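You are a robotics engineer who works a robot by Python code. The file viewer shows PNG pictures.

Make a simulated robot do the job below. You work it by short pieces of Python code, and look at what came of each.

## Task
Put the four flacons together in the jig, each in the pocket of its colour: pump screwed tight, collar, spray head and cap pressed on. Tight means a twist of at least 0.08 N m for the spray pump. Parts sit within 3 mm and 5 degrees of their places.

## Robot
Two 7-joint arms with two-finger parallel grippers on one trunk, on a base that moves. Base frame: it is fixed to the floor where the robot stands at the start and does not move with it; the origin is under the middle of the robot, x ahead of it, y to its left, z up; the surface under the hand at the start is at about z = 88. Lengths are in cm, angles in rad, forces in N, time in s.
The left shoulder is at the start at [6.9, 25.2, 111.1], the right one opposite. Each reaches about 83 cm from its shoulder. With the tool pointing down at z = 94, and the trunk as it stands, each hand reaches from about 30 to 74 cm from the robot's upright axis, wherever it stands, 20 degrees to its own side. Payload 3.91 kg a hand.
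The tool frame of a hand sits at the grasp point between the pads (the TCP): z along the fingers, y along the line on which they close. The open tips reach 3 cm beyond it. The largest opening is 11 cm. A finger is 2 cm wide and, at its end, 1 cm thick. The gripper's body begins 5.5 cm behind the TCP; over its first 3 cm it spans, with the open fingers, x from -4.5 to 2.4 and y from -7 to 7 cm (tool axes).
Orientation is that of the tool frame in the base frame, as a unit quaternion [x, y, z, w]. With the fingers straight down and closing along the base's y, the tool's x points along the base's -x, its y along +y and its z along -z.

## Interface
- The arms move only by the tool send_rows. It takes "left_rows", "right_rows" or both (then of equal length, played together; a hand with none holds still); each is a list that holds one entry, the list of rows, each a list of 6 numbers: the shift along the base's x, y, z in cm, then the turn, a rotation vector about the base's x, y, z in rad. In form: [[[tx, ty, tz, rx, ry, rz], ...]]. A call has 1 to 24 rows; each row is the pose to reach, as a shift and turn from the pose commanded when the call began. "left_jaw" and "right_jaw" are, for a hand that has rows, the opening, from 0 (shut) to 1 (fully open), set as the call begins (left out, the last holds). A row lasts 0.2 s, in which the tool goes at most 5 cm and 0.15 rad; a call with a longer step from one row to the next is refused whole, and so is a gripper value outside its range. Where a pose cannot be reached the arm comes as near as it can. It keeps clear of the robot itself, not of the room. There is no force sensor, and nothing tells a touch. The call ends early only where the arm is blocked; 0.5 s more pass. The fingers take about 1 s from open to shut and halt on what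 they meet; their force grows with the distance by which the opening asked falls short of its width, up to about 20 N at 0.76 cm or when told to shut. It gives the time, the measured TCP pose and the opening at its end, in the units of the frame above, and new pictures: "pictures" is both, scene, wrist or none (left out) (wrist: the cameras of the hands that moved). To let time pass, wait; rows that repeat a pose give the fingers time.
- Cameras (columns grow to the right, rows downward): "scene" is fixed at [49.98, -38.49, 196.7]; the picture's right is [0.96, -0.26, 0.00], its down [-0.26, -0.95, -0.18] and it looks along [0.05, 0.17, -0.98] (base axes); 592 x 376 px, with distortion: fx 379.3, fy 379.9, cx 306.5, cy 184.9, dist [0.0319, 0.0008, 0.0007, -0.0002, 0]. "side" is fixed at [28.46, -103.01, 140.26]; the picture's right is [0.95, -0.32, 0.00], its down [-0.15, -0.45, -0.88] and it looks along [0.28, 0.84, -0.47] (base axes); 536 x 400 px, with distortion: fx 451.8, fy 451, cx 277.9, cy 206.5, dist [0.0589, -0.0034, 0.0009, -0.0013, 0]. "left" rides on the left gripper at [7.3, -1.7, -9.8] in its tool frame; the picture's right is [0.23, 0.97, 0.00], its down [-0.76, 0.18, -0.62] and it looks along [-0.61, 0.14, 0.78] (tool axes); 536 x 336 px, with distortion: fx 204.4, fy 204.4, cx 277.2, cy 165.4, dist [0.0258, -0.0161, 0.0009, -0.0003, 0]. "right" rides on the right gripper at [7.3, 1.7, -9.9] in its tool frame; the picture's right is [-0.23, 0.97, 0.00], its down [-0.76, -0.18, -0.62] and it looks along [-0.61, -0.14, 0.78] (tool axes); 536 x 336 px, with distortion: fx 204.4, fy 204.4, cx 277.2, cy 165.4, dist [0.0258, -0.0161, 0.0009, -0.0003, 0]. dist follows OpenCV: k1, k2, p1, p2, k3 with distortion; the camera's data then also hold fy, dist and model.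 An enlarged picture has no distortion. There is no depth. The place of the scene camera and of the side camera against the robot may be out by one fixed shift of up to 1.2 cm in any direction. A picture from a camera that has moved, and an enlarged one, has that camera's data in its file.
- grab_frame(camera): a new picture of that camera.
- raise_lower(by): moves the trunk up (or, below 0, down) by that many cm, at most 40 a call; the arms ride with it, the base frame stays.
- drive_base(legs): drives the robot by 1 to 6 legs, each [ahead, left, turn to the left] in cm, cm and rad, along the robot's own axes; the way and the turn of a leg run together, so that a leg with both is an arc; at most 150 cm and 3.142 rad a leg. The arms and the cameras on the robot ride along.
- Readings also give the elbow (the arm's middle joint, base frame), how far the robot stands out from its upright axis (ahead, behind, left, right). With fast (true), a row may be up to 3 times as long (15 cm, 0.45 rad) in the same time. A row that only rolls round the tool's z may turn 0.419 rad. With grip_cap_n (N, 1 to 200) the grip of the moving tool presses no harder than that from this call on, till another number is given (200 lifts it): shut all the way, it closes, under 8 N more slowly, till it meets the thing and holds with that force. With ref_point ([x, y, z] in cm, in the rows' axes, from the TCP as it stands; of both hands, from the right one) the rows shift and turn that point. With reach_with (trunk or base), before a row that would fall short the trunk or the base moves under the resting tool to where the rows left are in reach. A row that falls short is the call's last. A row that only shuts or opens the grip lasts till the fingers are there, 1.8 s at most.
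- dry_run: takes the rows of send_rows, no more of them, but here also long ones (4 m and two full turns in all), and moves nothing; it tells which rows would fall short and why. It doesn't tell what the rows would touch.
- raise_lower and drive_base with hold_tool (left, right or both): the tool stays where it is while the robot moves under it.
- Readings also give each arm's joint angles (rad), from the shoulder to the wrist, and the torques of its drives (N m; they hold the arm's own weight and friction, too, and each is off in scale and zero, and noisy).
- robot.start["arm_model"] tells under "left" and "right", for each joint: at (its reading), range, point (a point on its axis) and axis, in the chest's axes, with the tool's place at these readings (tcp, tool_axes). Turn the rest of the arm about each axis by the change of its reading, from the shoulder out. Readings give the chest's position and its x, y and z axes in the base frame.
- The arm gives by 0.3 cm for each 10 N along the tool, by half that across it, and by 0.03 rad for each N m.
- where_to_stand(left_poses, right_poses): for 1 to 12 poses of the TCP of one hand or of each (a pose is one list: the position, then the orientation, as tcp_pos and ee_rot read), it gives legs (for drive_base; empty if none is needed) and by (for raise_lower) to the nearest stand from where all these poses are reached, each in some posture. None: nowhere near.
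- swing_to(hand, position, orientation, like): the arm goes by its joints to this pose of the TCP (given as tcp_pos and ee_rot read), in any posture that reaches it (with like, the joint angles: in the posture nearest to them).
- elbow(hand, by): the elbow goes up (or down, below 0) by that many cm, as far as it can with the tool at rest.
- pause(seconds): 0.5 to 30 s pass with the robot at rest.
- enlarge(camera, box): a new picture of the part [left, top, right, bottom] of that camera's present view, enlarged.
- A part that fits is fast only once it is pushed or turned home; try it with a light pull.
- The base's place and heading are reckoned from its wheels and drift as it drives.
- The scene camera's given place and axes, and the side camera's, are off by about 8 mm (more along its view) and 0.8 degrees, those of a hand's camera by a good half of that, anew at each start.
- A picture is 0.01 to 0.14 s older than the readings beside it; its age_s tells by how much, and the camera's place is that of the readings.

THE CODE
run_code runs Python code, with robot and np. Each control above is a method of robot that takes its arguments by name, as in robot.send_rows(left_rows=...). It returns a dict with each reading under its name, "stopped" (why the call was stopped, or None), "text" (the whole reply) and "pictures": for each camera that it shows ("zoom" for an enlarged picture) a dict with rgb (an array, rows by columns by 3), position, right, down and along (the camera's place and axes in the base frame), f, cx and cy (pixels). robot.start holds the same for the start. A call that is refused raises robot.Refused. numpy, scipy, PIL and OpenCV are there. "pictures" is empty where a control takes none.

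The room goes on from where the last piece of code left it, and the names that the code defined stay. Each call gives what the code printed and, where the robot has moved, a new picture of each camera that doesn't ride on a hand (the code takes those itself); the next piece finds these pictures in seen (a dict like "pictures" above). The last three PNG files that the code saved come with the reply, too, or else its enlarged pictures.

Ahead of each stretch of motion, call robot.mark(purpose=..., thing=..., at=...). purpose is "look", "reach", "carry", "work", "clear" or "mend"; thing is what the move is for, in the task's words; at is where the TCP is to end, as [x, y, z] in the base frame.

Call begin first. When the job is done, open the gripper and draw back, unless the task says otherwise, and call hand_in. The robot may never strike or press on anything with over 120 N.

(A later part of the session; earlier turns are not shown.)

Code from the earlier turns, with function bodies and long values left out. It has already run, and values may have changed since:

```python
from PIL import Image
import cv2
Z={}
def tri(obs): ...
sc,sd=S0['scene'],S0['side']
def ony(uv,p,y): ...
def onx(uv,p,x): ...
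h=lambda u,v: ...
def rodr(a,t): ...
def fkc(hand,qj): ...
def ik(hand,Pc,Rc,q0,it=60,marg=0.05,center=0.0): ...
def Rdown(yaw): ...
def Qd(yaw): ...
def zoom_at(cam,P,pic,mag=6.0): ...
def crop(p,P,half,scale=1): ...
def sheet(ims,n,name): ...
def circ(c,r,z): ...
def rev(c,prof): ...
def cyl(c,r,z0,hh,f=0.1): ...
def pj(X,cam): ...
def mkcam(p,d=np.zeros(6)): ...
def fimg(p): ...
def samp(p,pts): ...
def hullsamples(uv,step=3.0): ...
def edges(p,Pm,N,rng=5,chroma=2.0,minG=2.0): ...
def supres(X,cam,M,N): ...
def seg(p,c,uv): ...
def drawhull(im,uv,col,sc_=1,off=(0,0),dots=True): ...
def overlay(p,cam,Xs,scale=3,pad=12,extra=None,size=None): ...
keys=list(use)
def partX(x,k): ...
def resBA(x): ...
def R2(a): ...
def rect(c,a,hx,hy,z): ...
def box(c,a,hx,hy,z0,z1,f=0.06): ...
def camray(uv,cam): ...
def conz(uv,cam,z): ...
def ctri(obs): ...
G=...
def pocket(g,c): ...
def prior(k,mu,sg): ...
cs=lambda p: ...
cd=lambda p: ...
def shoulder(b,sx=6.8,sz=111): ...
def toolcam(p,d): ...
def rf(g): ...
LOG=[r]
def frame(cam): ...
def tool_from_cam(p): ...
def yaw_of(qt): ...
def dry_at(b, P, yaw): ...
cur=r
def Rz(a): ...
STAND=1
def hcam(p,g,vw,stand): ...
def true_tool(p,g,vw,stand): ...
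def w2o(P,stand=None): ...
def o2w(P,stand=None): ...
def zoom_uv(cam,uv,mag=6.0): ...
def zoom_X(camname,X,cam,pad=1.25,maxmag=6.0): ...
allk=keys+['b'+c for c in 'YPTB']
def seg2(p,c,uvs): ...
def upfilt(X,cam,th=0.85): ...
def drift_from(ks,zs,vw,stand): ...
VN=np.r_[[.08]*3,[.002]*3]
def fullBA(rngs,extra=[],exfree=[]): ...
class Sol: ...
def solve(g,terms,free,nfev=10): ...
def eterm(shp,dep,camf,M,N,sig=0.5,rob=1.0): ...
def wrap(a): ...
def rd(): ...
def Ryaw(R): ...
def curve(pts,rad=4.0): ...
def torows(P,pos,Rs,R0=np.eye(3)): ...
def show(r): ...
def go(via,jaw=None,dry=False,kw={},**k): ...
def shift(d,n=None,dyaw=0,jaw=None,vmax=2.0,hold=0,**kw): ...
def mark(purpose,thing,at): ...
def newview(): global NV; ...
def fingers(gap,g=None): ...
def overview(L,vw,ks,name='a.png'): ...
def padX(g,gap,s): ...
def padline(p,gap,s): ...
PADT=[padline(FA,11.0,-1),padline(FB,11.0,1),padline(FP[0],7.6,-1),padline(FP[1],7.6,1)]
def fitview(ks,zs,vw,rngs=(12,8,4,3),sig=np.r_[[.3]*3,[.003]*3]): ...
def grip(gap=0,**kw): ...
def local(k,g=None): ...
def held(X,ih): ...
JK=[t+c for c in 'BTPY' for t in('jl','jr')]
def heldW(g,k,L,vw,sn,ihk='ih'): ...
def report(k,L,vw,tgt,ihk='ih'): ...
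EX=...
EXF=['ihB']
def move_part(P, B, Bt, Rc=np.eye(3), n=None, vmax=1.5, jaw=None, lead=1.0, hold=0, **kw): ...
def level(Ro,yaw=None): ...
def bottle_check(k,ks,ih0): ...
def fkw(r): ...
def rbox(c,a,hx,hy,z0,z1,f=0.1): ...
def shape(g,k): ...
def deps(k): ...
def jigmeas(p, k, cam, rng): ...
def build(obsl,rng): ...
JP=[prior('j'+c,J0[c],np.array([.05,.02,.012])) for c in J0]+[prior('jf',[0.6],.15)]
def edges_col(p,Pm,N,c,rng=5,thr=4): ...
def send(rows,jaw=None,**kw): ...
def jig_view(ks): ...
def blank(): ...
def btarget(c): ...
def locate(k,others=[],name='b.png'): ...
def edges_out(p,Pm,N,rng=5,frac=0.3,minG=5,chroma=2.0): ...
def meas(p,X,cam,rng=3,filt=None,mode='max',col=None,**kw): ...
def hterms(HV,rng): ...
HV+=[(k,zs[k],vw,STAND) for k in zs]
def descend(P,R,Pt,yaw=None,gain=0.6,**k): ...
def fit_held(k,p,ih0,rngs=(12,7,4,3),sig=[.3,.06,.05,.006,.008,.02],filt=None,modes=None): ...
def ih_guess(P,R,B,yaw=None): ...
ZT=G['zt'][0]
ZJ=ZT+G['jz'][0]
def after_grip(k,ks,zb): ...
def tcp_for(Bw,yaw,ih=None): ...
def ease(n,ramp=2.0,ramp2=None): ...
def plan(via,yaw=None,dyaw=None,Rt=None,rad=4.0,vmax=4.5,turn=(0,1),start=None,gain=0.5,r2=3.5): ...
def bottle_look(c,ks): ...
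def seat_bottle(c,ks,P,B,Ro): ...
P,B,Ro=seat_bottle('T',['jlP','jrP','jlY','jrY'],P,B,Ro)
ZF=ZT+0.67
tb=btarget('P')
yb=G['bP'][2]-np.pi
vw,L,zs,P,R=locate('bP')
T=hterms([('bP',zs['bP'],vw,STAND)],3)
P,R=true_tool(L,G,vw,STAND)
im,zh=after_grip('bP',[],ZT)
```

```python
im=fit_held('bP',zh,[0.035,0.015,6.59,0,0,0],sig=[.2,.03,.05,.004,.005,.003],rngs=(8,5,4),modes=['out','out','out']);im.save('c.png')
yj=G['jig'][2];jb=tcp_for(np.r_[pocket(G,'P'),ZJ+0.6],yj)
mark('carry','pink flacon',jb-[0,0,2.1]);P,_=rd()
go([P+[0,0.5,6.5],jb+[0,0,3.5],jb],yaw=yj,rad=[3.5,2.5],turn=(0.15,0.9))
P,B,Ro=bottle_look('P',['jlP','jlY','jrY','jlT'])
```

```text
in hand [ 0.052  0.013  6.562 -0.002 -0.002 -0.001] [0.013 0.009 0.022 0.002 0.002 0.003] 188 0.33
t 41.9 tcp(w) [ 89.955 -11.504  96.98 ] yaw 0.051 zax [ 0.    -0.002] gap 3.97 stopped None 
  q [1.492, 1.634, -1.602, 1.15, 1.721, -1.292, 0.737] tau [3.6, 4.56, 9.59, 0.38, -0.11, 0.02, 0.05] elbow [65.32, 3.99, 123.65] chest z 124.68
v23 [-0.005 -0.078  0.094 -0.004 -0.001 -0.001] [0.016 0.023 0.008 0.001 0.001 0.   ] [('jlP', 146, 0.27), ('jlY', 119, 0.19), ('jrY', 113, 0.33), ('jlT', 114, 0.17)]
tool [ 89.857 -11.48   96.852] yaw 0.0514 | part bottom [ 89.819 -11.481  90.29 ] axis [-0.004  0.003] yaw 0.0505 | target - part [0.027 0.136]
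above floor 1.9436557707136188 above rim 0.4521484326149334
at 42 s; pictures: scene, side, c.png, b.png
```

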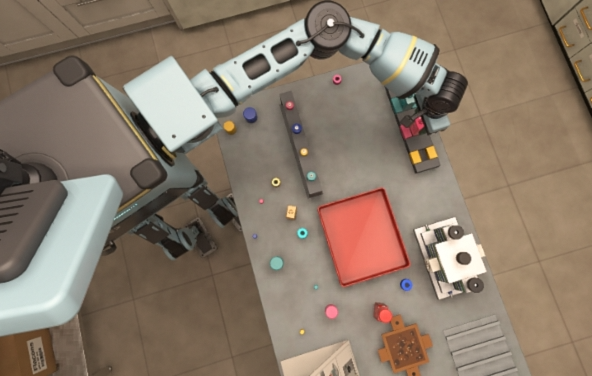

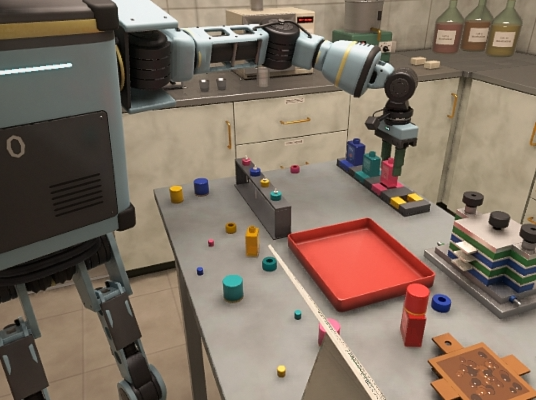

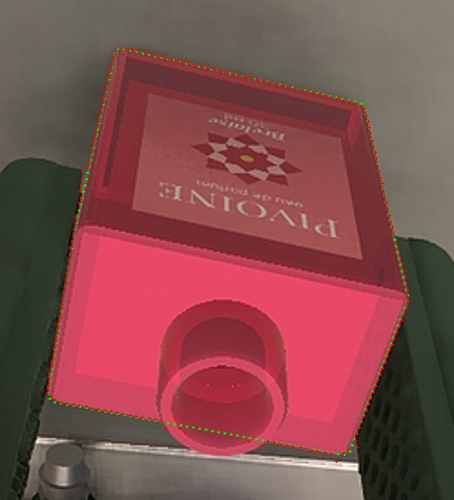

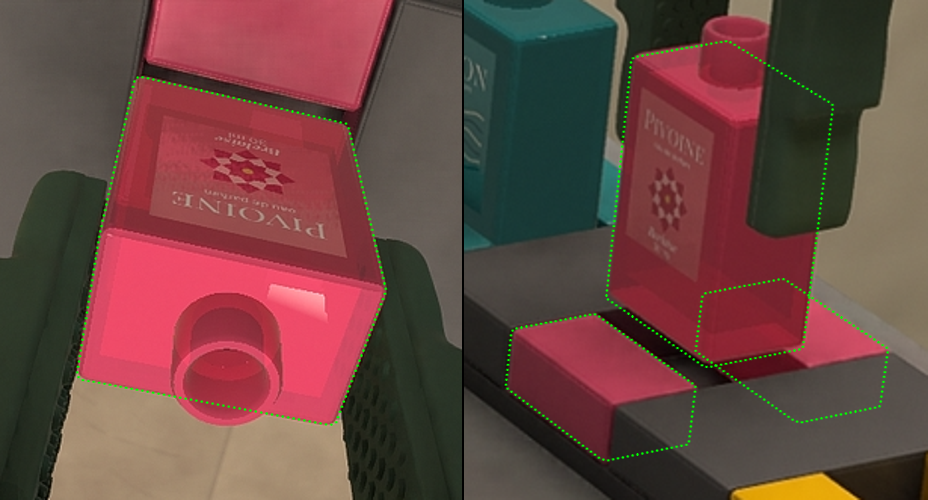

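```python
P,B,Ro=seat_bottle('P',['jlY','jrY','jlT'],P,B,Ro)
tb=btarget('Y');P_,_=rd();yb=G['bY'][2]
go([P_+[0,0,7],[62,-27,102],tb+[0,0,8],tb+[0,0,4.8],tb],yaw=yb,dry=True)
```

```text
t 43.4 tcp(w) [ 89.789 -11.228  95.9  ] yaw 0.051 zax [ 0.002 -0.002] gap 3.97 stopped None 
  q [1.475, 1.632, -1.618, 1.147, 1.737, -1.258, 0.733] tau [3.39, 4.79, 8.31, 0.33, 0.1, -0.44, -0.05] elbow [65.57, 3.8, 124.13] chest z 124.67
v24 [ 0.126  0.11   0.041 -0.003 -0.002 -0.001] [0.029 0.027 0.008 0.001 0.001 0.   ] [('jlY', 120, 0.13), ('jrY', 113, 0.22), ('jlT', 113, 0.13)]
tool [ 89.866 -11.239  95.935] yaw 0.0516 | part bottom [ 89.848 -11.263  89.373] axis [-0.007  0.007] yaw 0.0507 | target - part [-0.002 -0.082]
above floor 1.026328855102733 above rim -0.46517848299595244
t 44.3 tcp(w) [ 90.09  -11.291  94.86 ] yaw 0.051 zax [ 0.002 -0.004] gap 3.97 stopped None 
  q [1.454, 1.618, -1.637, 1.133, 1.758, -1.225, 0.724] tau [3.64, 6.02, 7.6, 0.18, 0.01, -0.41, 0.08] elbow [65.58, 3.14, 123.76] chest z 124.68
v25 [ 0.111 -0.018 -0.058 -0.001 -0.001 -0.002] [0.028 0.025 0.007 0.001 0.001 0.   ] [('jlY', 120, 0.21), ('jrY', 113, 0.32), ('jlT', 115, 0.18)]
tool [ 89.881 -11.256  94.793] yaw 0.0505 | part bottom [ 89.854 -11.276  88.231] axis [-0.006  0.006] yaw 0.0496 | target - part [-0.008 -0.069]
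above floor -0.11513852428844018 above rim -1.6066458623871256
16 rows: every row is in reach
at 44 s; pictures: scene, side, b.png
```

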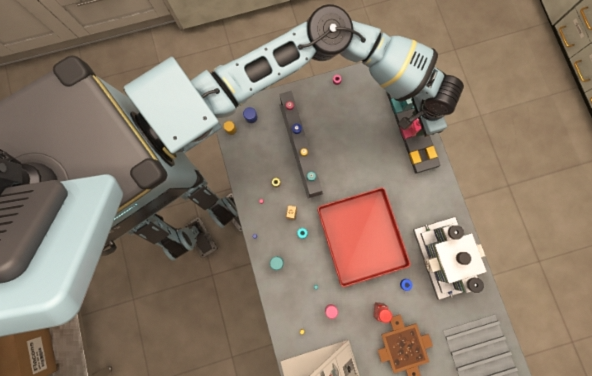

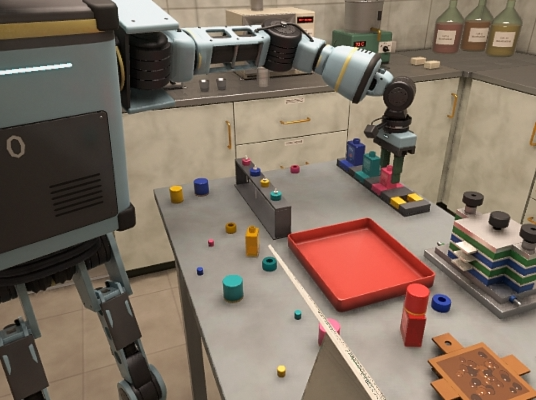

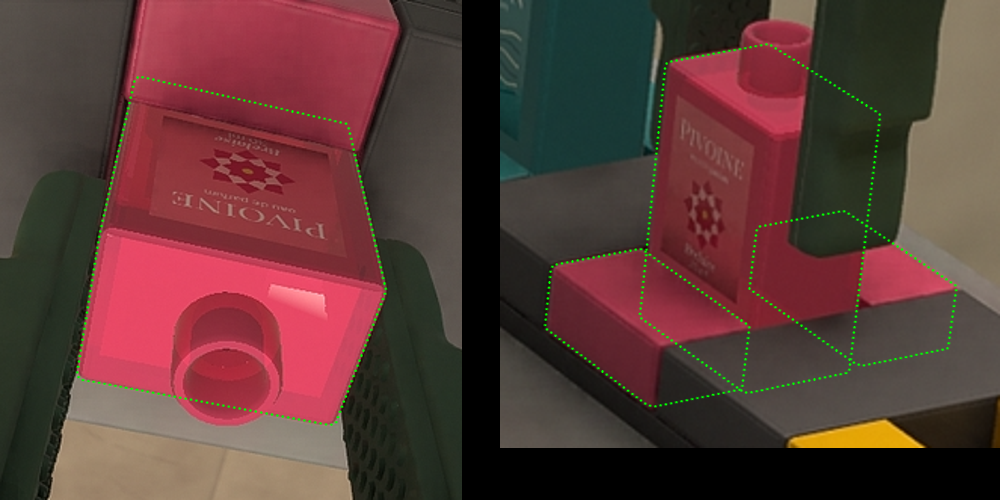

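```python
mark('clear','pink flacon',P+[0,0,6]);grip(5.8)
mark('reach','yellow flacon',tb);P_,_=rd()
go([P_+[0,0,7.5],[62,-27.5,102.5],tb+[0,0,8],tb+[0,0,4.8]],yaw=yb,rad=[3,8,3],turn=(0.1,0.85))
vw,L,zs,P,R=locate('bY',['colT']);overview(L,vw,allk+JK)
```

```text
t 44.8 tcp(w) [ 89.916 -11.095  94.9  ] yaw 0.051 zax [ 0.002 -0.004] gap 5.77 stopped None 
  q [1.454, 1.62, -1.637, 1.131, 1.758, -1.223, 0.721] tau [3.86, 5.23, 8.5, 0.29, 0.0, -0.2, 0.06] elbow [65.51, 3.49, 123.47] chest z 124.68
t 48.2 tcp(w) [ 48.743 -26.902  97.73 ] yaw -0.407 zax [-0.002  0.   ] gap 5.77 stopped None 
  q [1.36, 1.388, -1.468, 2.473, 1.299, -1.449, 1.883] tau [5.36, 3.62, 7.82, 2.0, -0.05, -0.06, 0.09] elbow [66.95, -3.39, 121.37] chest z 124.95
v26 [-0.119 -0.053 -0.195  0.    -0.    -0.002] [0.025 0.033 0.025 0.002 0.001 0.001] [('bY', 187, 0.4), ('colT', 82, 0.8)]
tool [ 48.528 -26.901  97.905] -0.4061 [-0.002  0.001] target-tool [0.371 0.168]
at 48 s; pictures: scene, side, b.png, a.png
```

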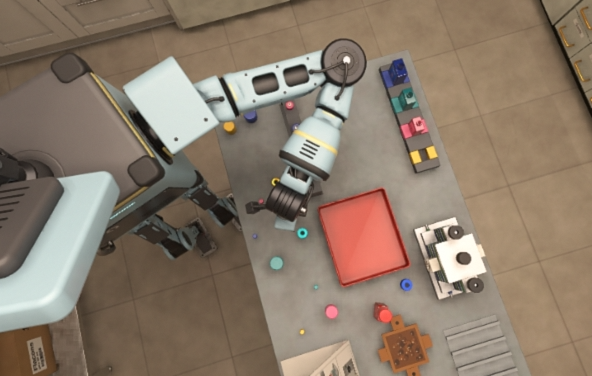

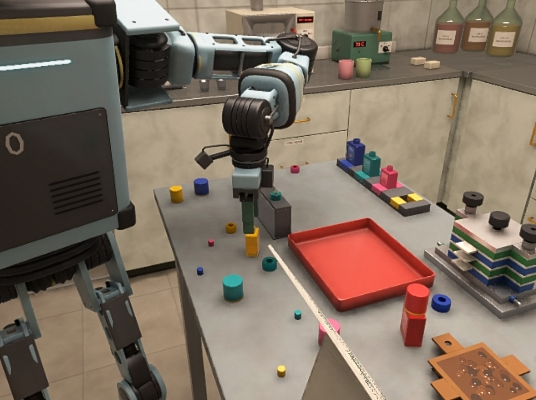

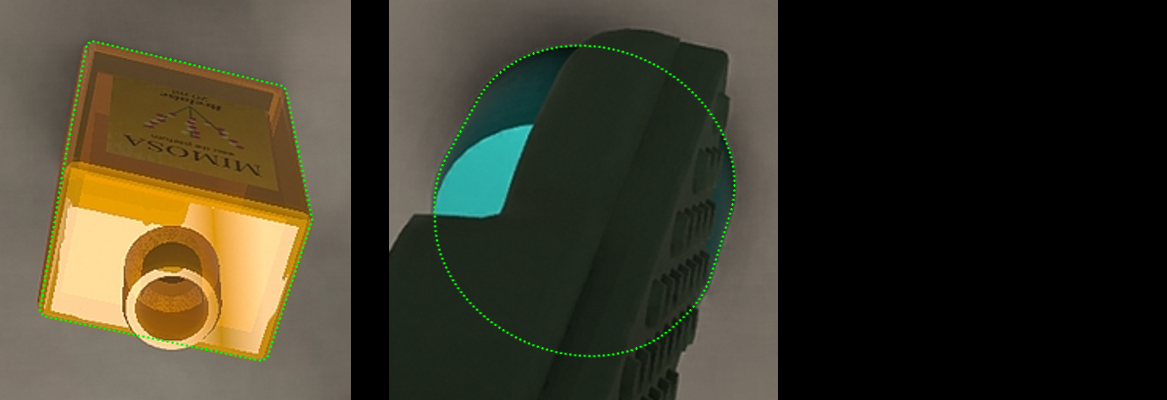

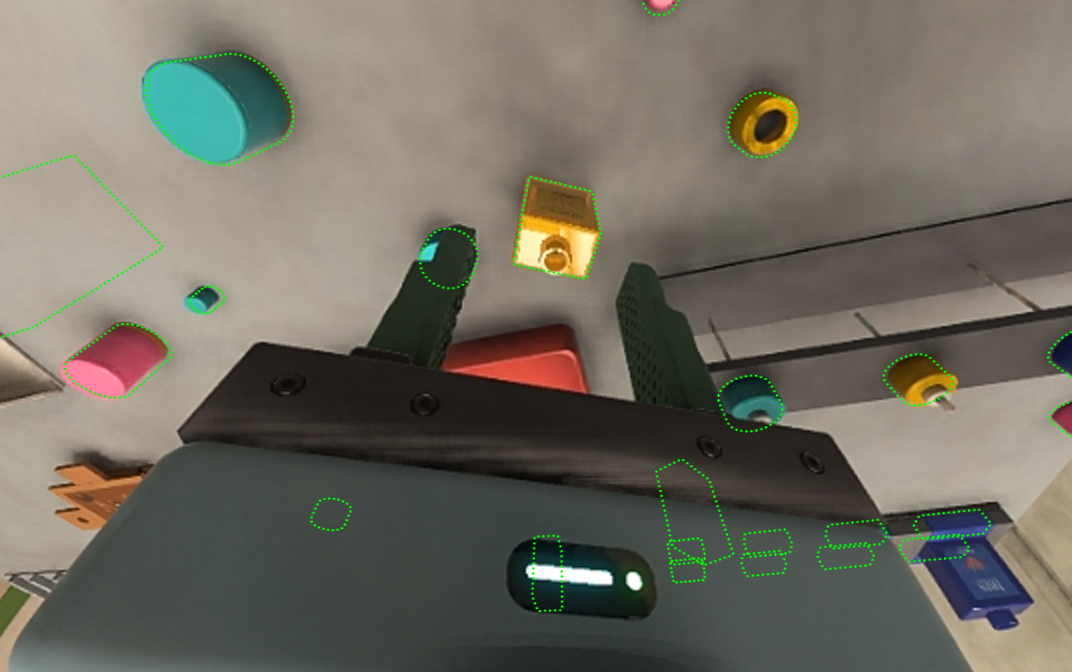

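```python
vw,L,zs,P,R=locate('bY',['capT','colY','capP','hT','pY']);HV+=[(k,zs[k],vw,STAND) for k in zs]
TH_=fullBA((5,3),extra=PADT+EX+JP,exfree=EXF);P,R=true_tool(L,G,vw,STAND);print(G['bY'],G['dbY'],P,Ryaw(R),R[:2,2],G['dcapP'])
ZT=G['zt'][0];ZJ=ZT+G['jz'][0];ZF=ZT+0.64;ZR=G['zr'][0]
c=hcam(L,G,vw,STAND);ims=[]
for cc in 'TYB':
    X=np.array([[*G['p'+cc],z] for z in (ZR-7,ZR-3)]);p=zoom_X('left',X,c,pad=1.2);cm=hcam(p,G,vw,STAND);im=cv2.resize(p['rgb'],None,fx=1.5,fy=1.5,interpolation=cv2.INTER_CUBIC).copy()
    for d in np.arange(3,7.6,.5):
        u,v=pj(np.array([[*G['p'+cc],ZR-d]]),cm)[0]*1.5;cv2.circle(im,(int(u),int(v)),2,(0,255,0),-1);cv2.putText(im,str(d),(int(u)+12,int(v)-8),0,.4,(255,255,0))
    ims.append(Image.fromarray(im))
p=Z['s0'];cm=cd(p);im=cv2.resize(p['rgb'],None,fx=1.5,fy=1.5,interpolation=cv2.INTER_CUBIC).copy()
for cc in 'PBY':
    for d in np.arange(3,7.6,1):
        u,v=pj(np.array([[*G['p'+cc],ZR-d]]),cm)[0]*1.5;cv2.circle(im,(int(u),int(v)),1,(0,255,0),-1);cv2.putText(im,str(d),(int(u)+8,int(v)+3),0,.4,(255,255,0))
sheet(ims+[Image.fromarray(im)],2,'c.png')
```

```text
v27 [-0.091 -0.05  -0.101  0.001 -0.001 -0.   ] [0.006 0.009 0.003 0.    0.    0.   ] [('bY', 190, 0.6), ('capT', 197, 0.42), ('colY', 190, 0.3), ('capP', 136, 0.74), ('hT', 93, 0.28), ('pY', 133, 0.25)]
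tool [ 48.58  -26.89   97.824] -0.408 [-0.003  0.002] target-tool [0.32  0.157]
852.321879017461
c_scene [ 0.383 -0.982 -0.536 -0.012 -0.004 -0.021] [0.111 0.095 0.092 0.001 0.001 0.001]
c_side [ 0.283 -0.202 -0.167 -0.001 -0.001  0.005] [0.165 0.068 0.119 0.    0.001 0.001]
c_left [ 0.207  0.305 -0.967  0.002 -0.001  0.   ] [0.014 0.018 0.054 0.001 0.001 0.001]
pad [0.963 0.018] [0.012 0.016]
zt [87.694] [0.066]
zr [95.288] [0.062]
jig [89.599 -7.05   0.048] [0.095 0.104 0.001]
jz [2.165 3.612] [0.014 0.004]
v0 [-0.046 -0.092  0.076  0.001 -0.003  0.   ] [0.058 0.054 0.049 0.001 0.001 0.001]
v1 [ 0.025 -0.035  0.08   0.002 -0.001  0.   ] [0.058 0.056 0.051 0.001 0.001 0.001]
v16 [ 0.012 -0.034 -0.104  0.     0.002 -0.   ] [0.04  0.038 0.037 0.001 0.001 0.001]
v2 [ 0.087  0.059  0.008 -0.    -0.002  0.002] [0.044 0.044 0.041 0.001 0.001 0.001]
v27 [-0.063 -0.045 -0.079  0.001 -0.001 -0.001] [0.037 0.036 0.03  0.001 0.001 0.001]
v3 [-0.031  0.048  0.061 -0.    -0.001  0.   ] [0.041 0.039 0.035 0.001 0.001 0.001]
v4 [-0.007 -0.047 -0.074  0.     0.     0.001] [0.04  0.039 0.036 0.001 0.001 0.001]
v5 [-0.062  0.022 -0.012 -0.002  0.001 -0.001] [0.048 0.041 0.041 0.001 0.001 0.001]
v8 [ 0.014  0.058  0.039  0.     0.002 -0.   ] [0.048 0.041 0.041 0.001 0.001 0.001]
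w1 [-0.002  1.145  0.022] [0.083 0.085 0.001]
[ 48.867 -26.717  -0.409] [1.164 1.681 4.946] [ 48.555 -26.867  97.815] -0.40860565551297984 [-0.002  0.001] [1.638 3.648]
at 48 s; pictures: b.png, c.png
```

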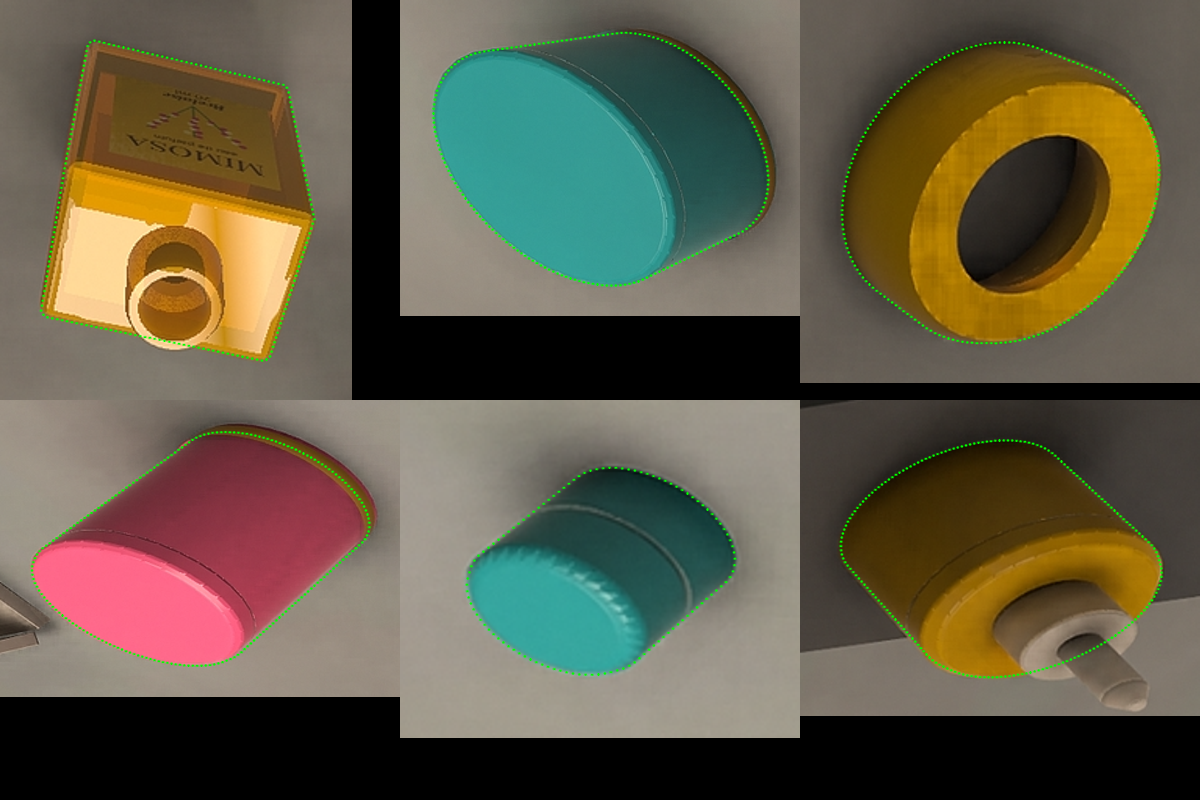

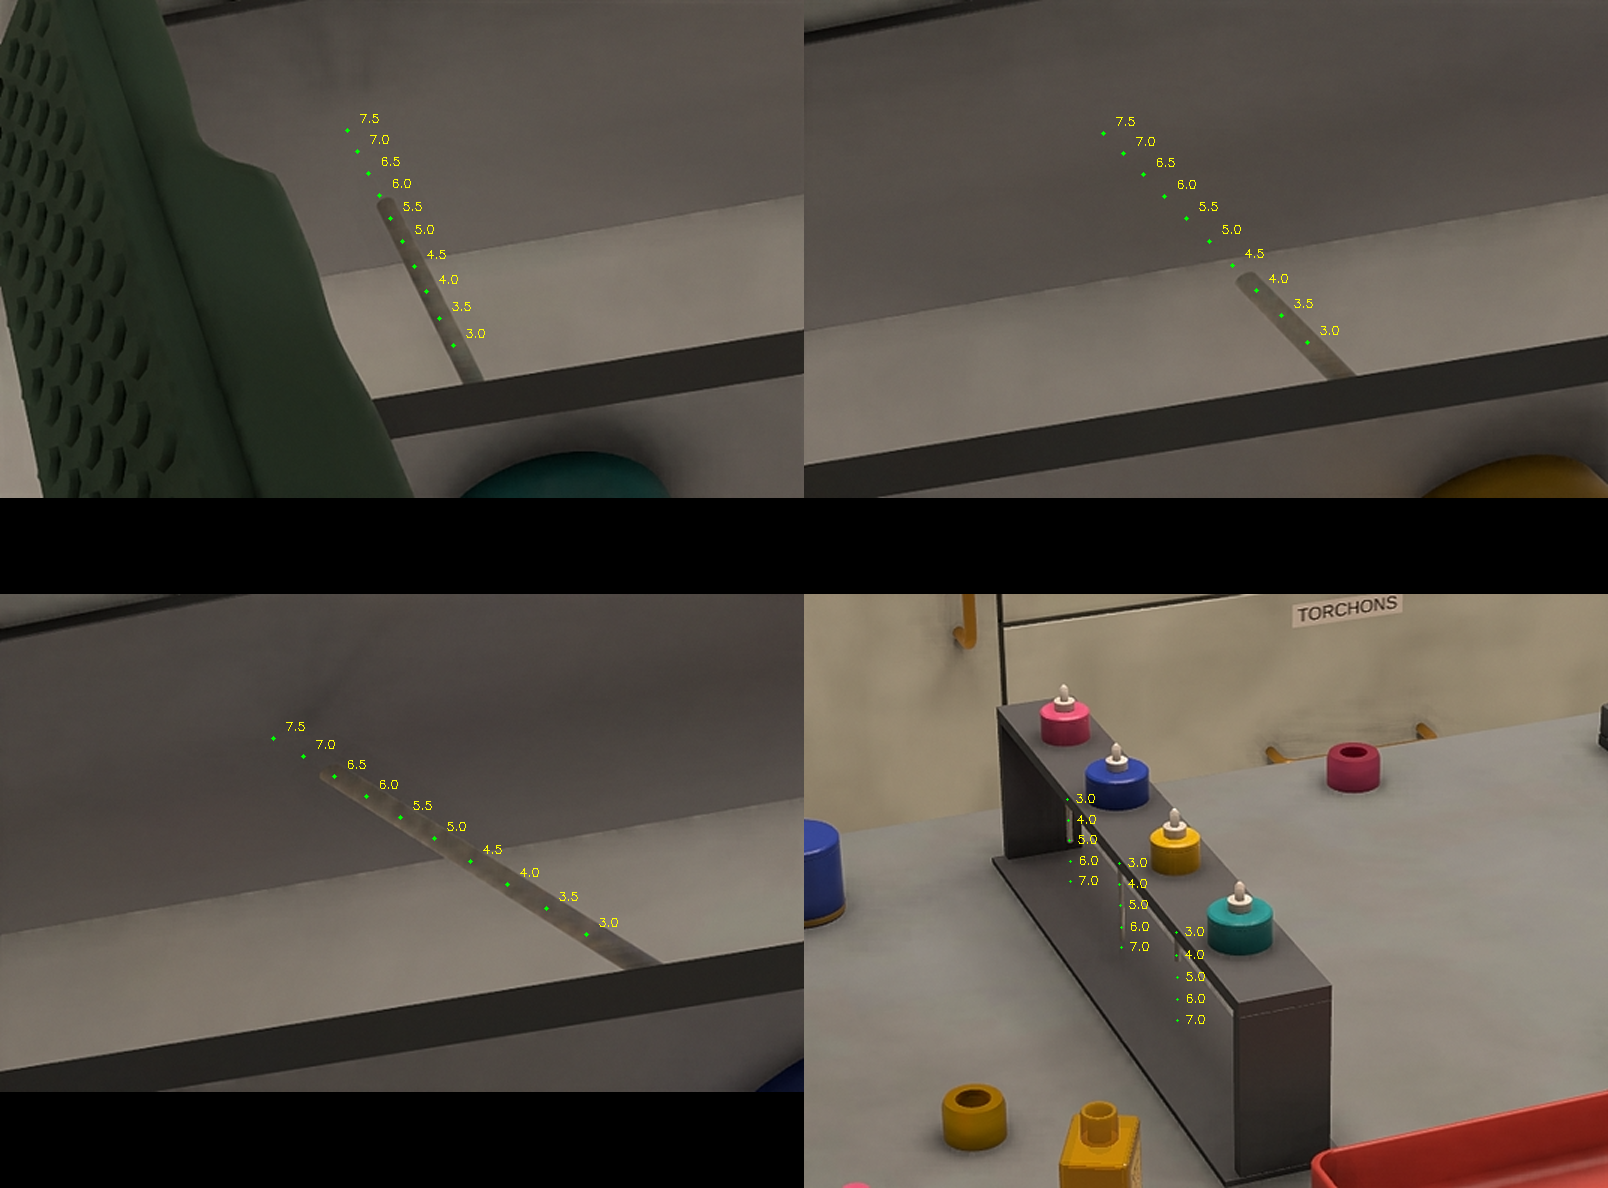

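```python
TUBE={'Y':4.25,'P':5.05,'T':5.85,'B':6.65}
descend(P,R,btarget('Y'),G['bY'][2]);grip()
def after_grip(k,ks,zb):
    vw,L=newview()
    if ks:
        c=hcam(L,G,vw,STAND);zs={j:zoom_X('left',shape(G,j),c,pad=1.35) for j in ks};fitview(ks,zs,vw,rngs=(12,6,3),sig=np.r_[[.1]*3,[.002]*3])
    P,R=true_tool(L,G,vw,STAND);ih0=ih_guess(P,R,np.r_[G[k][:2],zb]);print('guess',ih0);ih0[1]=0.015;ih0[3]=0;ih0[5]=0
    zh=zoom_X('left',held(local(k),ih0),toolcam(L,G['c_left']),pad=1.3);return fit_held(k,zh,ih0,sig=[.2,.03,.05,.004,.005,.003],rngs=(12,7,4),modes=['out']*3),zh
im,zh=after_grip('bY',['colY','capP','hT'],ZT);im.save('b.png')
yj=G['jig'][2];jb=tcp_for(np.r_[pocket(G,'Y'),ZJ+0.6],yj);P,_=rd()
via=[P+[0.3,-0.5,6],[57,-30.5,100],[75,-25,100.5],jb+[0,0,3.5],jb];go(via,yaw=yj,rad=[3.5,5,8,2.5],dry=True)
```

```text
t 49.5 tcp(w) [ 49.161 -26.818  93.35 ] yaw -0.407 zax [-0.002  0.   ] gap 5.77 stopped None 
  q [1.386, 1.377, -1.63, 2.428, 1.178, -1.342, 1.883] tau [5.2, 3.83, 8.05, 3.23, 0.02, -0.13, 0.09] elbow [67.12, -3.93, 120.56] chest z 124.59
t 50.0 tcp(w) [ 49.161 -26.818  93.36 ] yaw -0.407 zax [0. 0.] gap 3.37 stopped None 
  q [1.386, 1.377, -1.628, 2.428, 1.178, -1.342, 1.883] tau [5.14, 2.95, 7.07, 2.91, 0.02, 0.08, -0.02] elbow [67.12, -3.93, 120.56] chest z 124.59
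v28 [ 0.073 -0.056 -0.022  0.003 -0.001 -0.   ] [0.018 0.018 0.009 0.001 0.001 0.   ] [('colY', 195, 0.19), ('capP', 104, 0.23), ('hT', 116, 0.23)]
guess [ 0.162 -0.02   5.54   0.003 -0.005 -0.   ]
in hand [ 0.174  0.013  5.518 -0.    -0.007  0.002] [0.012 0.016 0.019 0.003 0.003 0.002] 185 0.23
15 rows: every row is in reach
at 50 s; pictures: scene, side, b.png
```

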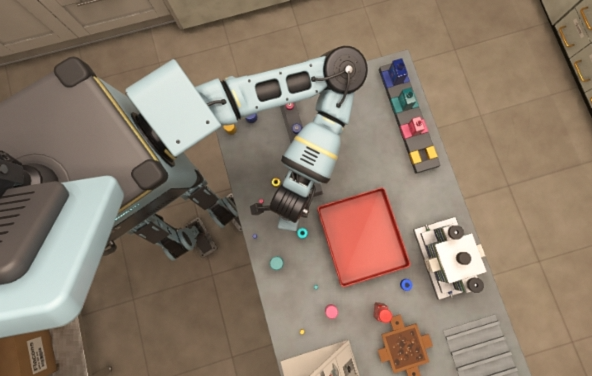

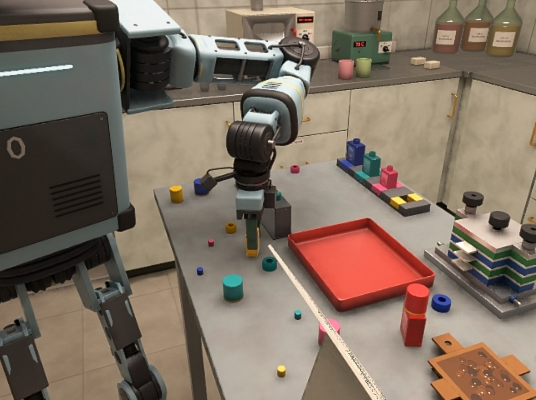

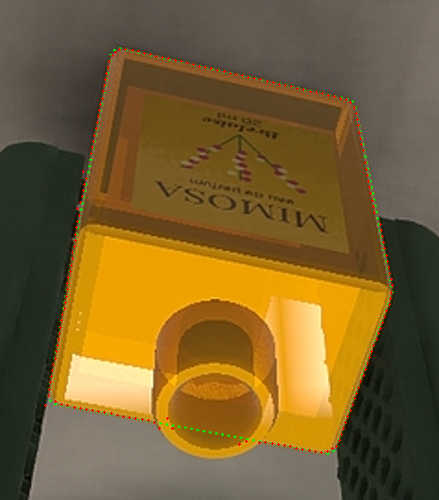

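```python
mark('carry','yellow flacon',jb-[0,0,2.1])
go(via,yaw=yj,rad=[3.5,5,8,2.5],turn=(0.15,0.9))
P,B,Ro=bottle_look('Y',['jlY','jlP'])
```

```text
t 53.4 tcp(w) [ 90.332 -19.608  96.03 ] yaw 0.044 zax [-0.     0.002] gap 3.35 stopped None 
  q [1.485, 1.436, -1.539, 1.018, 1.676, -1.33, 0.801] tau [6.38, 4.8, 8.26, 0.63, -0.12, -0.04, 0.1] elbow [66.97, -2.53, 122.2] chest z 124.6
v29 [-0.07  -0.114 -0.022 -0.001  0.    -0.001] [0.03  0.032 0.021 0.002 0.002 0.001] [('jlY', 153, 0.28), ('jlP', 96, 0.08)]
tool [ 90.38  -19.572  95.934] yaw 0.0429 | part bottom [ 90.215 -19.551  90.416] axis [-0.009 -0.003] yaw 0.045 | target - part [-0.019 -0.023]
above floor 2.0818445306785947 above rim 0.5569792334560333
at 53 s; pictures: scene, side, b.png
```

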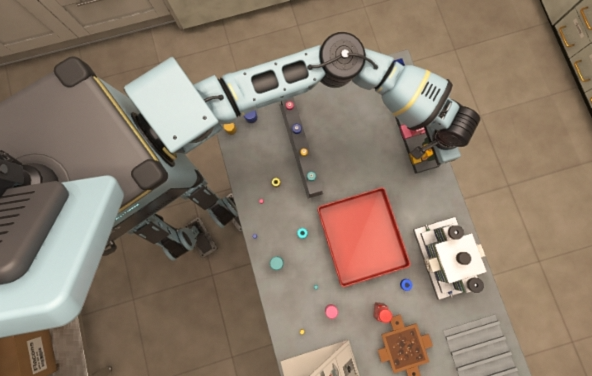

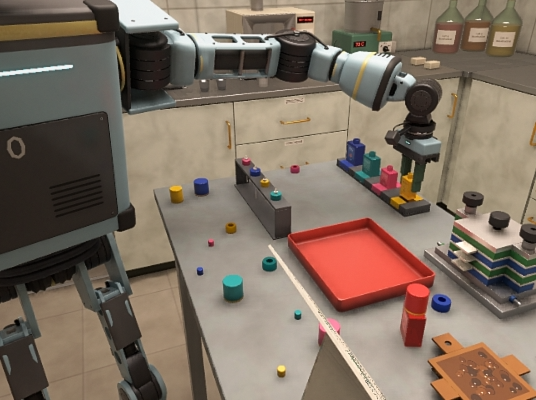

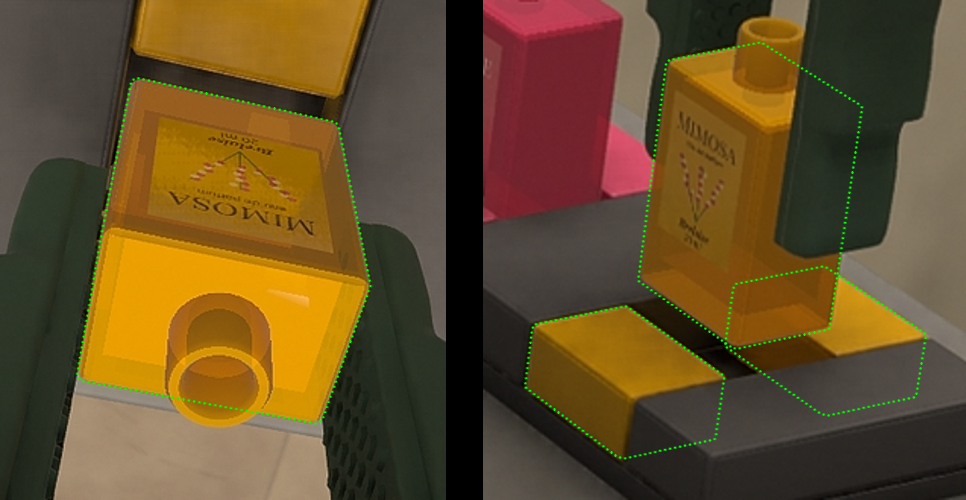

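```python
P,B,Ro=seat_bottle('Y',['jlY','jlP'],P,B,Ro)
def base_now():
    x,y,t=cur['robot x, y, heading'];return np.r_[o2w([x,y,0])[:2],t+G['w%d'%STAND][2]]
def sh(b): return np.array(b[:2])+R2(b[2])@[2.3,25.2]
def dry_stand(b,poses,first=[]):
    bn=base_now();P,R=rd();y0=Ryaw(R);rows=[];Rw=Rz(-G['w%d'%STAND][2]);yy=y0
    for Pw,yaw in poses:
        Pm=np.r_[bn[:2]+R2(bn[2]-b[2])@(np.array(Pw[:2])-b[:2]),Pw[2]];ym=yaw-b[2]+bn[2]
        rows.append([*map(float,Rw@(Pm-P)),0,0,float(wrap(ym-y0))])
    return robot.dry_run(left_rows=[rows])['text'][:330]
bn=base_now();print(bn,sh(bn),cur['chest position'])
```

```text
t 55.2 tcp(w) [ 90.317 -19.388  95.06 ] yaw 0.042 zax [ 0.    -0.002] gap 3.35 stopped None 
  q [1.461, 1.431, -1.545, 1.007, 1.693, -1.302, 0.794] tau [5.45, 7.32, 7.5, -0.92, -0.74, -0.32, 0.02] elbow [67.01, -2.57, 121.93] chest z 124.6
v30 [-0.1   -0.02   0.052  0.001 -0.002 -0.002] [0.028 0.034 0.018 0.002 0.001 0.001] [('jlY', 125, 0.19), ('jlP', 95, 0.08)]
tool [ 90.372 -19.515  95.012] yaw 0.0433 | part bottom [ 90.192 -19.531  89.495] axis [-0.006  0.004] yaw 0.0454 | target - part [ 0.004 -0.043]
above floor 1.1609119812130473 above rim -0.3639533160095141
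t 56.0 tcp(w) [ 90.26 -19.54  93.95] yaw 0.042 zax [ 0.    -0.006] gap 3.35 stopped None 
  q [1.433, 1.422, -1.55, 0.997, 1.71, -1.269, 0.789] tau [4.23, 6.84, 5.3, -0.41, -0.65, -0.79, 0.08] elbow [66.98, -2.8, 121.32] chest z 124.61
v31 [ 0.024 -0.018 -0.034 -0.    -0.001 -0.002] [0.026 0.031 0.018 0.002 0.001 0.001] [('jlY', 144, 0.39), ('jlP', 88, 0.09)]
tool [ 90.335 -19.505  93.86 ] yaw 0.0443 | part bottom [ 90.159 -19.535  88.343] axis [-0.007  0.006] yaw 0.0464 | target - part [ 0.036 -0.039]
above floor 0.009038509427270469 above rim -1.515826787795291
[  9.638 -13.506  -1.19 ] [33.887 -6.274] [9.57, -14.07, 124.61]
at 56 s; pictures: scene, side, b.png
```

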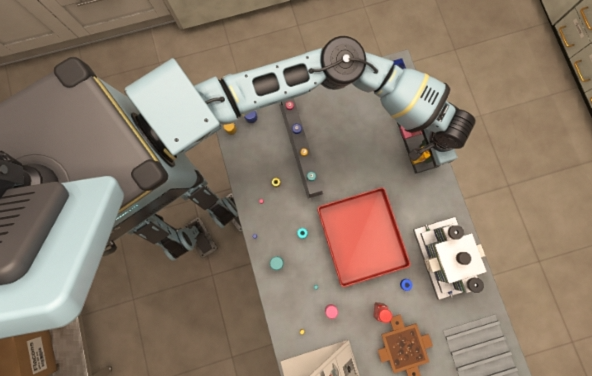

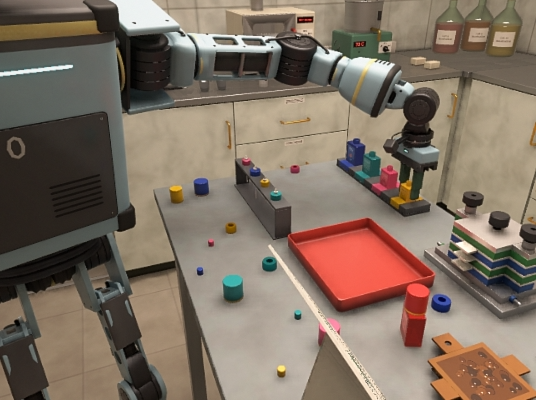

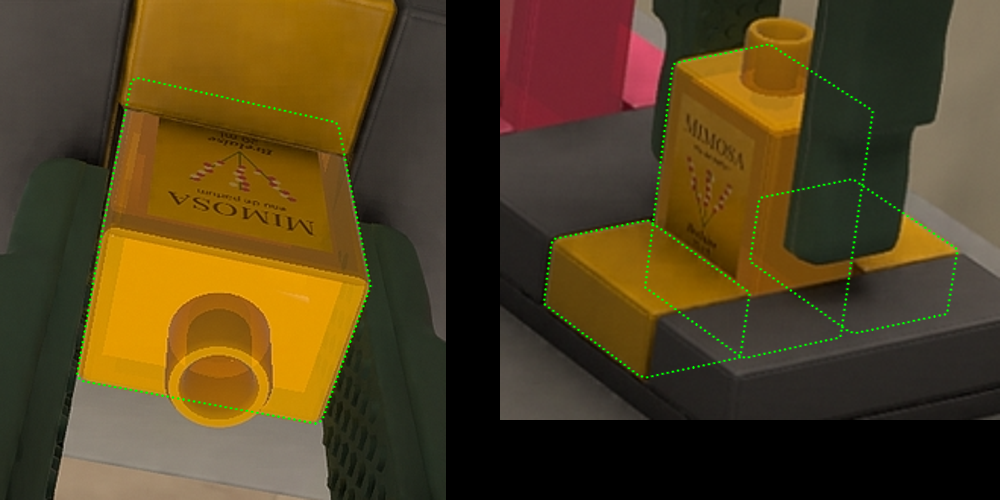

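```python
def Pj(c,z): return np.r_[pocket(G,c),z]
def Pk(k,z): return np.r_[G[k][:2],z]
SH={c:ZF+G['db'+c][2] for c in 'YPTB'};print(SH,ZR)
def hd(b,P): return round(float(np.linalg.norm(sh(b)-P[:2])),1)
b2=np.array([9.6,-13.5,-0.80])
for b in (b2,np.array([9.6,-12.5,-0.85]),np.array([10.5,-27,-1.05]),np.array([11.5,-47,-1.0])):
    print(b,sh(b),{k:hd(b,G[k]) for k in keys},{'j'+c:hd(b,pocket(G,c)) for c in 'YPTB'})
def test_pump(b,c,yp=0.0,yj=0.0):
    return dry_stand(b,[([80,-10,108],0),(Pk('p'+c,ZR+3.2+TUBE[c]+1),yp),(Pk('p'+c,ZR+3.2),yp),(Pk('p'+c,ZR+3.2+TUBE[c]+1),yp),(Pj(c,SH[c]+1.1+TUBE[c]+4.2),yj),(Pj(c,SH[c]+3.1),yj)])
for c in 'TB': print('S2',c,test_pump(b2,c))
print('S4 P',test_pump(np.array([10.5,-27,-1.05]),'P'))
b3=np.array([11.5,-47,-1.0])
for c in 'YP': print('S3',c,test_pump(b3,c))
for k in ('colY','hY','capY','colP','capP'): print('S3',k,dry_stand(b3,[([80,-15,106],0),(Pk(k,ZT+9),0),(Pk(k,ZT+3.3),0)]))
```

```text
{'Y': np.float64(93.27944340210549), 'P': np.float64(94.1208366249463), 'T': np.float64(94.8951587500243), 'B': np.float64(95.72367587479933)} 95.28785010602628
[  9.6 -13.5  -0.8] [29.28   2.407] {'capY': 7.9, 'capB': 14.7, 'capT': 43.5, 'capP': 62.4, 'colY': 25.9, 'colT': 41.3, 'colP': 43.2, 'colB': 72.4, 'hP': 26.5, 'hB': 33.9, 'hT': 55.0, 'hY': 62.8, 'pP': 26.3, 'pB': 27.6, 'pY': 30.5, 'pT': 34.7} {'jY': 64.8, 'jP': 62.1, 'jT': 60.4, 'jB': 59.8}
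[  9.6  -12.5   -0.85] [30.05   2.404] {'capY': 7.1, 'capB': 13.9, 'capT': 43.3, 'capP': 62.1, 'colY': 25.4, 'colT': 40.9, 'colP': 42.4, 'colB': 71.9, 'hP': 26.1, 'hB': 33.7, 'hT': 54.7, 'hY': 62.7, 'pP': 25.5, 'pB': 26.9, 'pY': 29.9, 'pT': 34.1} {'jY': 64.0, 'jP': 61.3, 'jT': 59.6, 'jB': 59.0}
[ 10.5  -27.    -1.05] [ 33.503 -16.456] {'capY': 18.9, 'capB': 23.3, 'capT': 24.2, 'capP': 43.5, 'colY': 13.1, 'colT': 23.7, 'colP': 46.3, 'colB': 55.8, 'hP': 9.0, 'hB': 14.5, 'hT': 36.1, 'hY': 43.5, 'pP': 28.8, 'pB': 25.1, 'pY': 23.2, 'pT': 23.2} {'jY': 56.8, 'jP': 56.5, 'jT': 57.5, 'jB': 59.7}
[ 11.5 -47.   -1. ] [ 33.948 -35.32 ] {'capY': 37.6, 'capB': 41.0, 'capT': 8.7, 'capP': 27.7, 'colY': 22.3, 'colT': 16.7, 'colP': 58.7, 'colB': 45.0, 'hP': 15.8, 'hB': 5.8, 'hT': 21.1, 'hY': 25.5, 'pP': 43.1, 'pB': 37.4, 'pY': 32.3, 'pT': 27.9} {'jY': 58.4, 'jP': 60.8, 'jT': 64.2, 'jB': 68.6}
S2 T every row is in reach
S2 B every row is in reach
S4 P every row is in reach
S3 Y every row is in reach
S3 P every row is in reach
S3 colY left hand would fall short: row 2 (row 2: joint 2, 4 at its end (1 is at the shoulder); short by 2.3 cm and 0.0 rad; another posture of the arm reaches the last pose; with reach_with the robot looks for a place from which the rows are in reach)
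S3 hY left hand would fall short: row 2, 3 (row 2: joint 4 at its end (1 is at the shoulder); short by 22.5 cm and 0.0 rad; another posture of the arm reaches the last pose; with reach_with the robot looks for a place from which the rows are in reach)
S3 capY left hand would fall short: row 2, 3 (row 2: the arm would meet the robot's body; short by 3.3 cm and 0.0 rad; another posture of the arm reaches the last pose; with reach_with the robot looks for a place from which the rows are in reach)
S3 colP every row is in reach
S3 capP every row is in reach
at 56 s; pictures: scene, side
```

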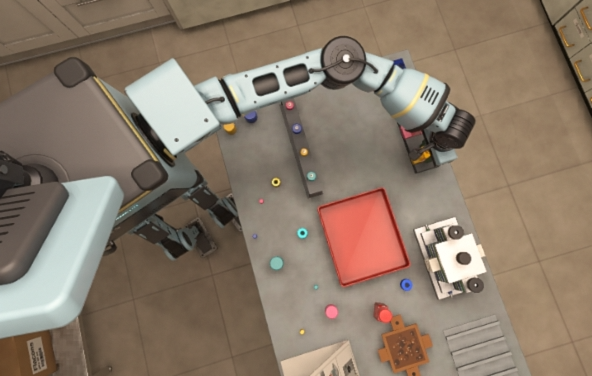

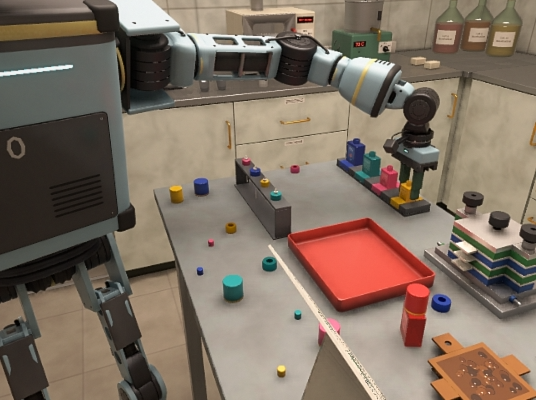

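```python
def rot_about_base(P,a):
    b=base_now();return np.r_[b[:2]+R2(a)@(np.array(P[:2])-b[:2]),P[2]]
def drive(legs):
    global cur,STAND
    r=robot.drive_base(legs=legs);cur=r;LOG.append(r);G['w%d'%(STAND+1)]=G['w%d'%STAND].copy();STAND+=1;show(r);print(r['robot x, y, heading'],r['stopped'])
mark('clear','yellow flacon',P+[0,0,6]);grip(5.0)
da=0.37;hov=Pk('pT',103.5);pre=rot_about_base(hov,-da);P_,_=rd()
mark('reach','teal pump',Pk('pT',ZR+3.2))
go([P_+[0,0,8],pre],yaw=1.05-da,rad=[5],turn=(0.1,0.95),r2=2.0)
drive([[0,0,da]])
vw,L=newview();overview(L,vw,keys+JK)
```

```text
t 57.5 tcp(w) [ 90.327 -19.378  93.85 ] yaw 0.042 zax [0.004 0.004] gap 4.98 stopped None 
  q [1.433, 1.419, -1.552, 0.998, 1.702, -1.271, 0.796] tau [6.76, 5.27, 8.37, 0.49, -0.09, -0.16, 0.1] elbow [67.05, -2.58, 121.66] chest z 124.6
t 60.5 tcp(w) [ 51.395 -35.6   103.37 ] yaw 0.686 zax [ 0.003 -0.003] gap 4.98 stopped None 
  q [1.63, 1.208, -1.449, 2.222, 1.51, -1.585, 2.889] tau [7.61, 0.51, 9.73, 1.26, -0.03, 0.01, 0.08] elbow [67.23, -10.32, 122.11] chest z 124.4
t 62.1 tcp(w) [ 56.435 -18.315 103.37 ] yaw 1.067 zax [0. 0.] gap 4.98 stopped None 
  q [1.63, 1.211, -1.449, 2.222, 1.51, -1.581, 2.885] tau [8.32, 0.69, 9.13, 1.72, 0.02, -0.12, 0.08] elbow [61.91, 11.07, 121.94] chest z 124.4
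[9.62, -13.8, -0.834] None
at 62 s; pictures: scene, side, a.png
```

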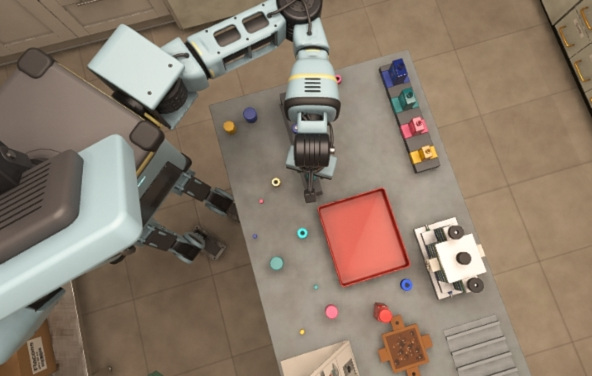

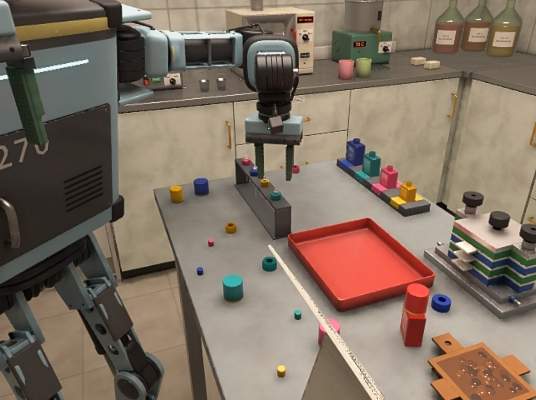

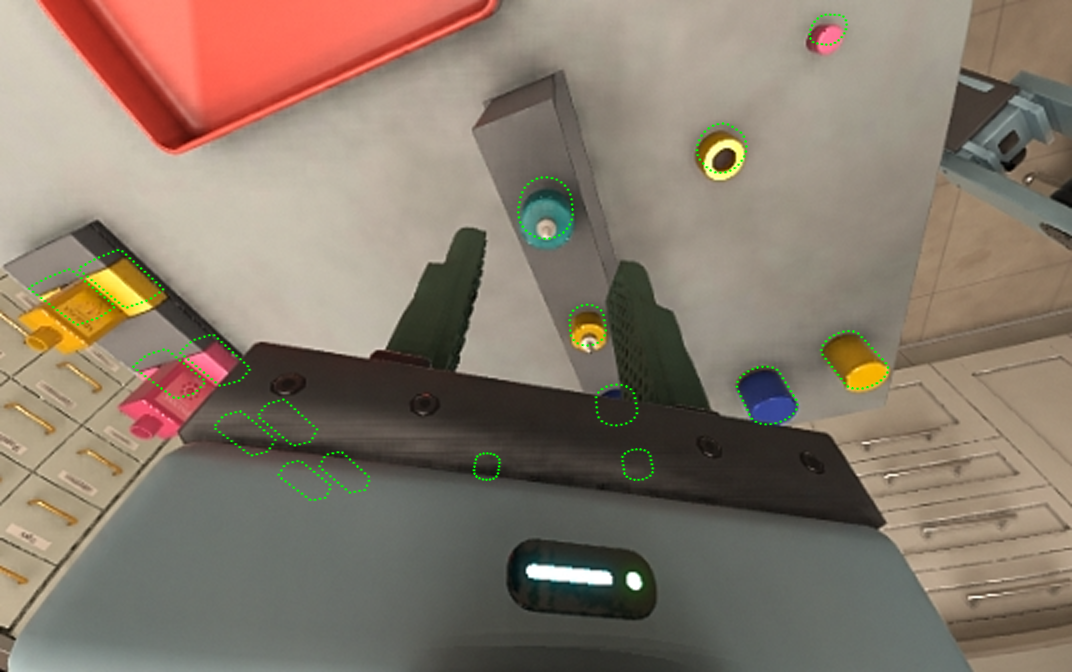

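```python
def register(ks,extra=[]):
    vw,L=newview();c=hcam(L,G,vw,STAND);zs={k:zoom_X('left',shape(G,k),c,pad=1.9) for k in ks+extra}
    drift_from(ks,zs,vw,STAND);w='w%d'%STAND
    for rng in (10,5,3):
        T=hterms([(k,zs[k],vw,STAND) for k in ks+extra],rng);solve(G,T+[prior(vw,np.zeros(6),VN),prior(w,G[w],[1,1,.02])],[vw,w],6)
    print(w,G[w],G[vw],[(k,len(t(G)),round(float(np.median(abs(t(G)/t.rob))),2)) for k,(t,_) in zip(ks+extra,T)]);return vw,L,zs
vw,L,zs=register(['pT','pY','colY','hP','capY','capB'],['jlY']);HV+=[(k,zs[k],vw,STAND) for k in zs]
_shape1=shape;_deps1=deps
G['zf']=np.array([0.64])
for c in 'YPTB': G['q'+c]=np.r_[pocket(G,c),G['jig'][2]]
def shape(g,k):
    if k[0]=='q': d=g['db'+k[-1]];z=g['zt'][0]+g['zf'][0];return box(g[k][:2],g[k][2],d[0],d[1],z,z+d[2],0.07)
    return _shape1(g,k)
def deps(k): return [k,'db'+k[-1],'zt','zf'] if k[0]=='q' else _deps1(k)
def shz(g,c): return g['zt'][0]+g['zf'][0]+g['db'+c][2]
def neck(g,c): d=g['dn'+c];z=shz(g,c);return rev(g['q'+c],[(d[0],z),(d[0],z+d[1]-0.07),(d[0]-.02,z+d[1]-0.02),(d[0]-.07,z+d[1])])
QZ={}
for c in 'YPTB':
    for cam,p0 in (('scene',sc),('side',sd)): QZ[c,cam]=zoom_X(cam,np.vstack([shape(G,'q'+c),neck(G,c)]),mkcam(p0,G['c_'+cam]),pad=1.05)
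sheet([overlay(QZ[c,cam],mkcam(QZ[c,cam],G['c_'+cam]),[shape(G,'q'+c),neck(G,c)],size=380) for cam in('scene','side') for c in 'YPTB'],4,'a.png')
sheet([overlay(zs[j],hcam(zs[j],G,vw,STAND),[shape(G,j)],size=300,pad=25) for j in zs],4,'b.png')
```

```text
drift [-0.094  0.548  0.016] [array([-2.3,  0.1]), array([-1.8,  3.2]), array([ 1.2, -0.2]), array([ 2.2, -2.4]), array([1.2, 2.3]), array([-0.2,  3.4])]
w2 [-0.025  0.525  0.015] [-0.     0.08  -0.101  0.001  0.001  0.001] [('pT', 114, 0.36), ('pY', 98, 0.42), ('colY', 126, 0.36), ('hP', 100, 0.33), ('capY', 149, 0.2), ('capB', 124, 0.44), ('jlY', 82, 0.56)]
at 62 s; pictures: a.png, b.png
```

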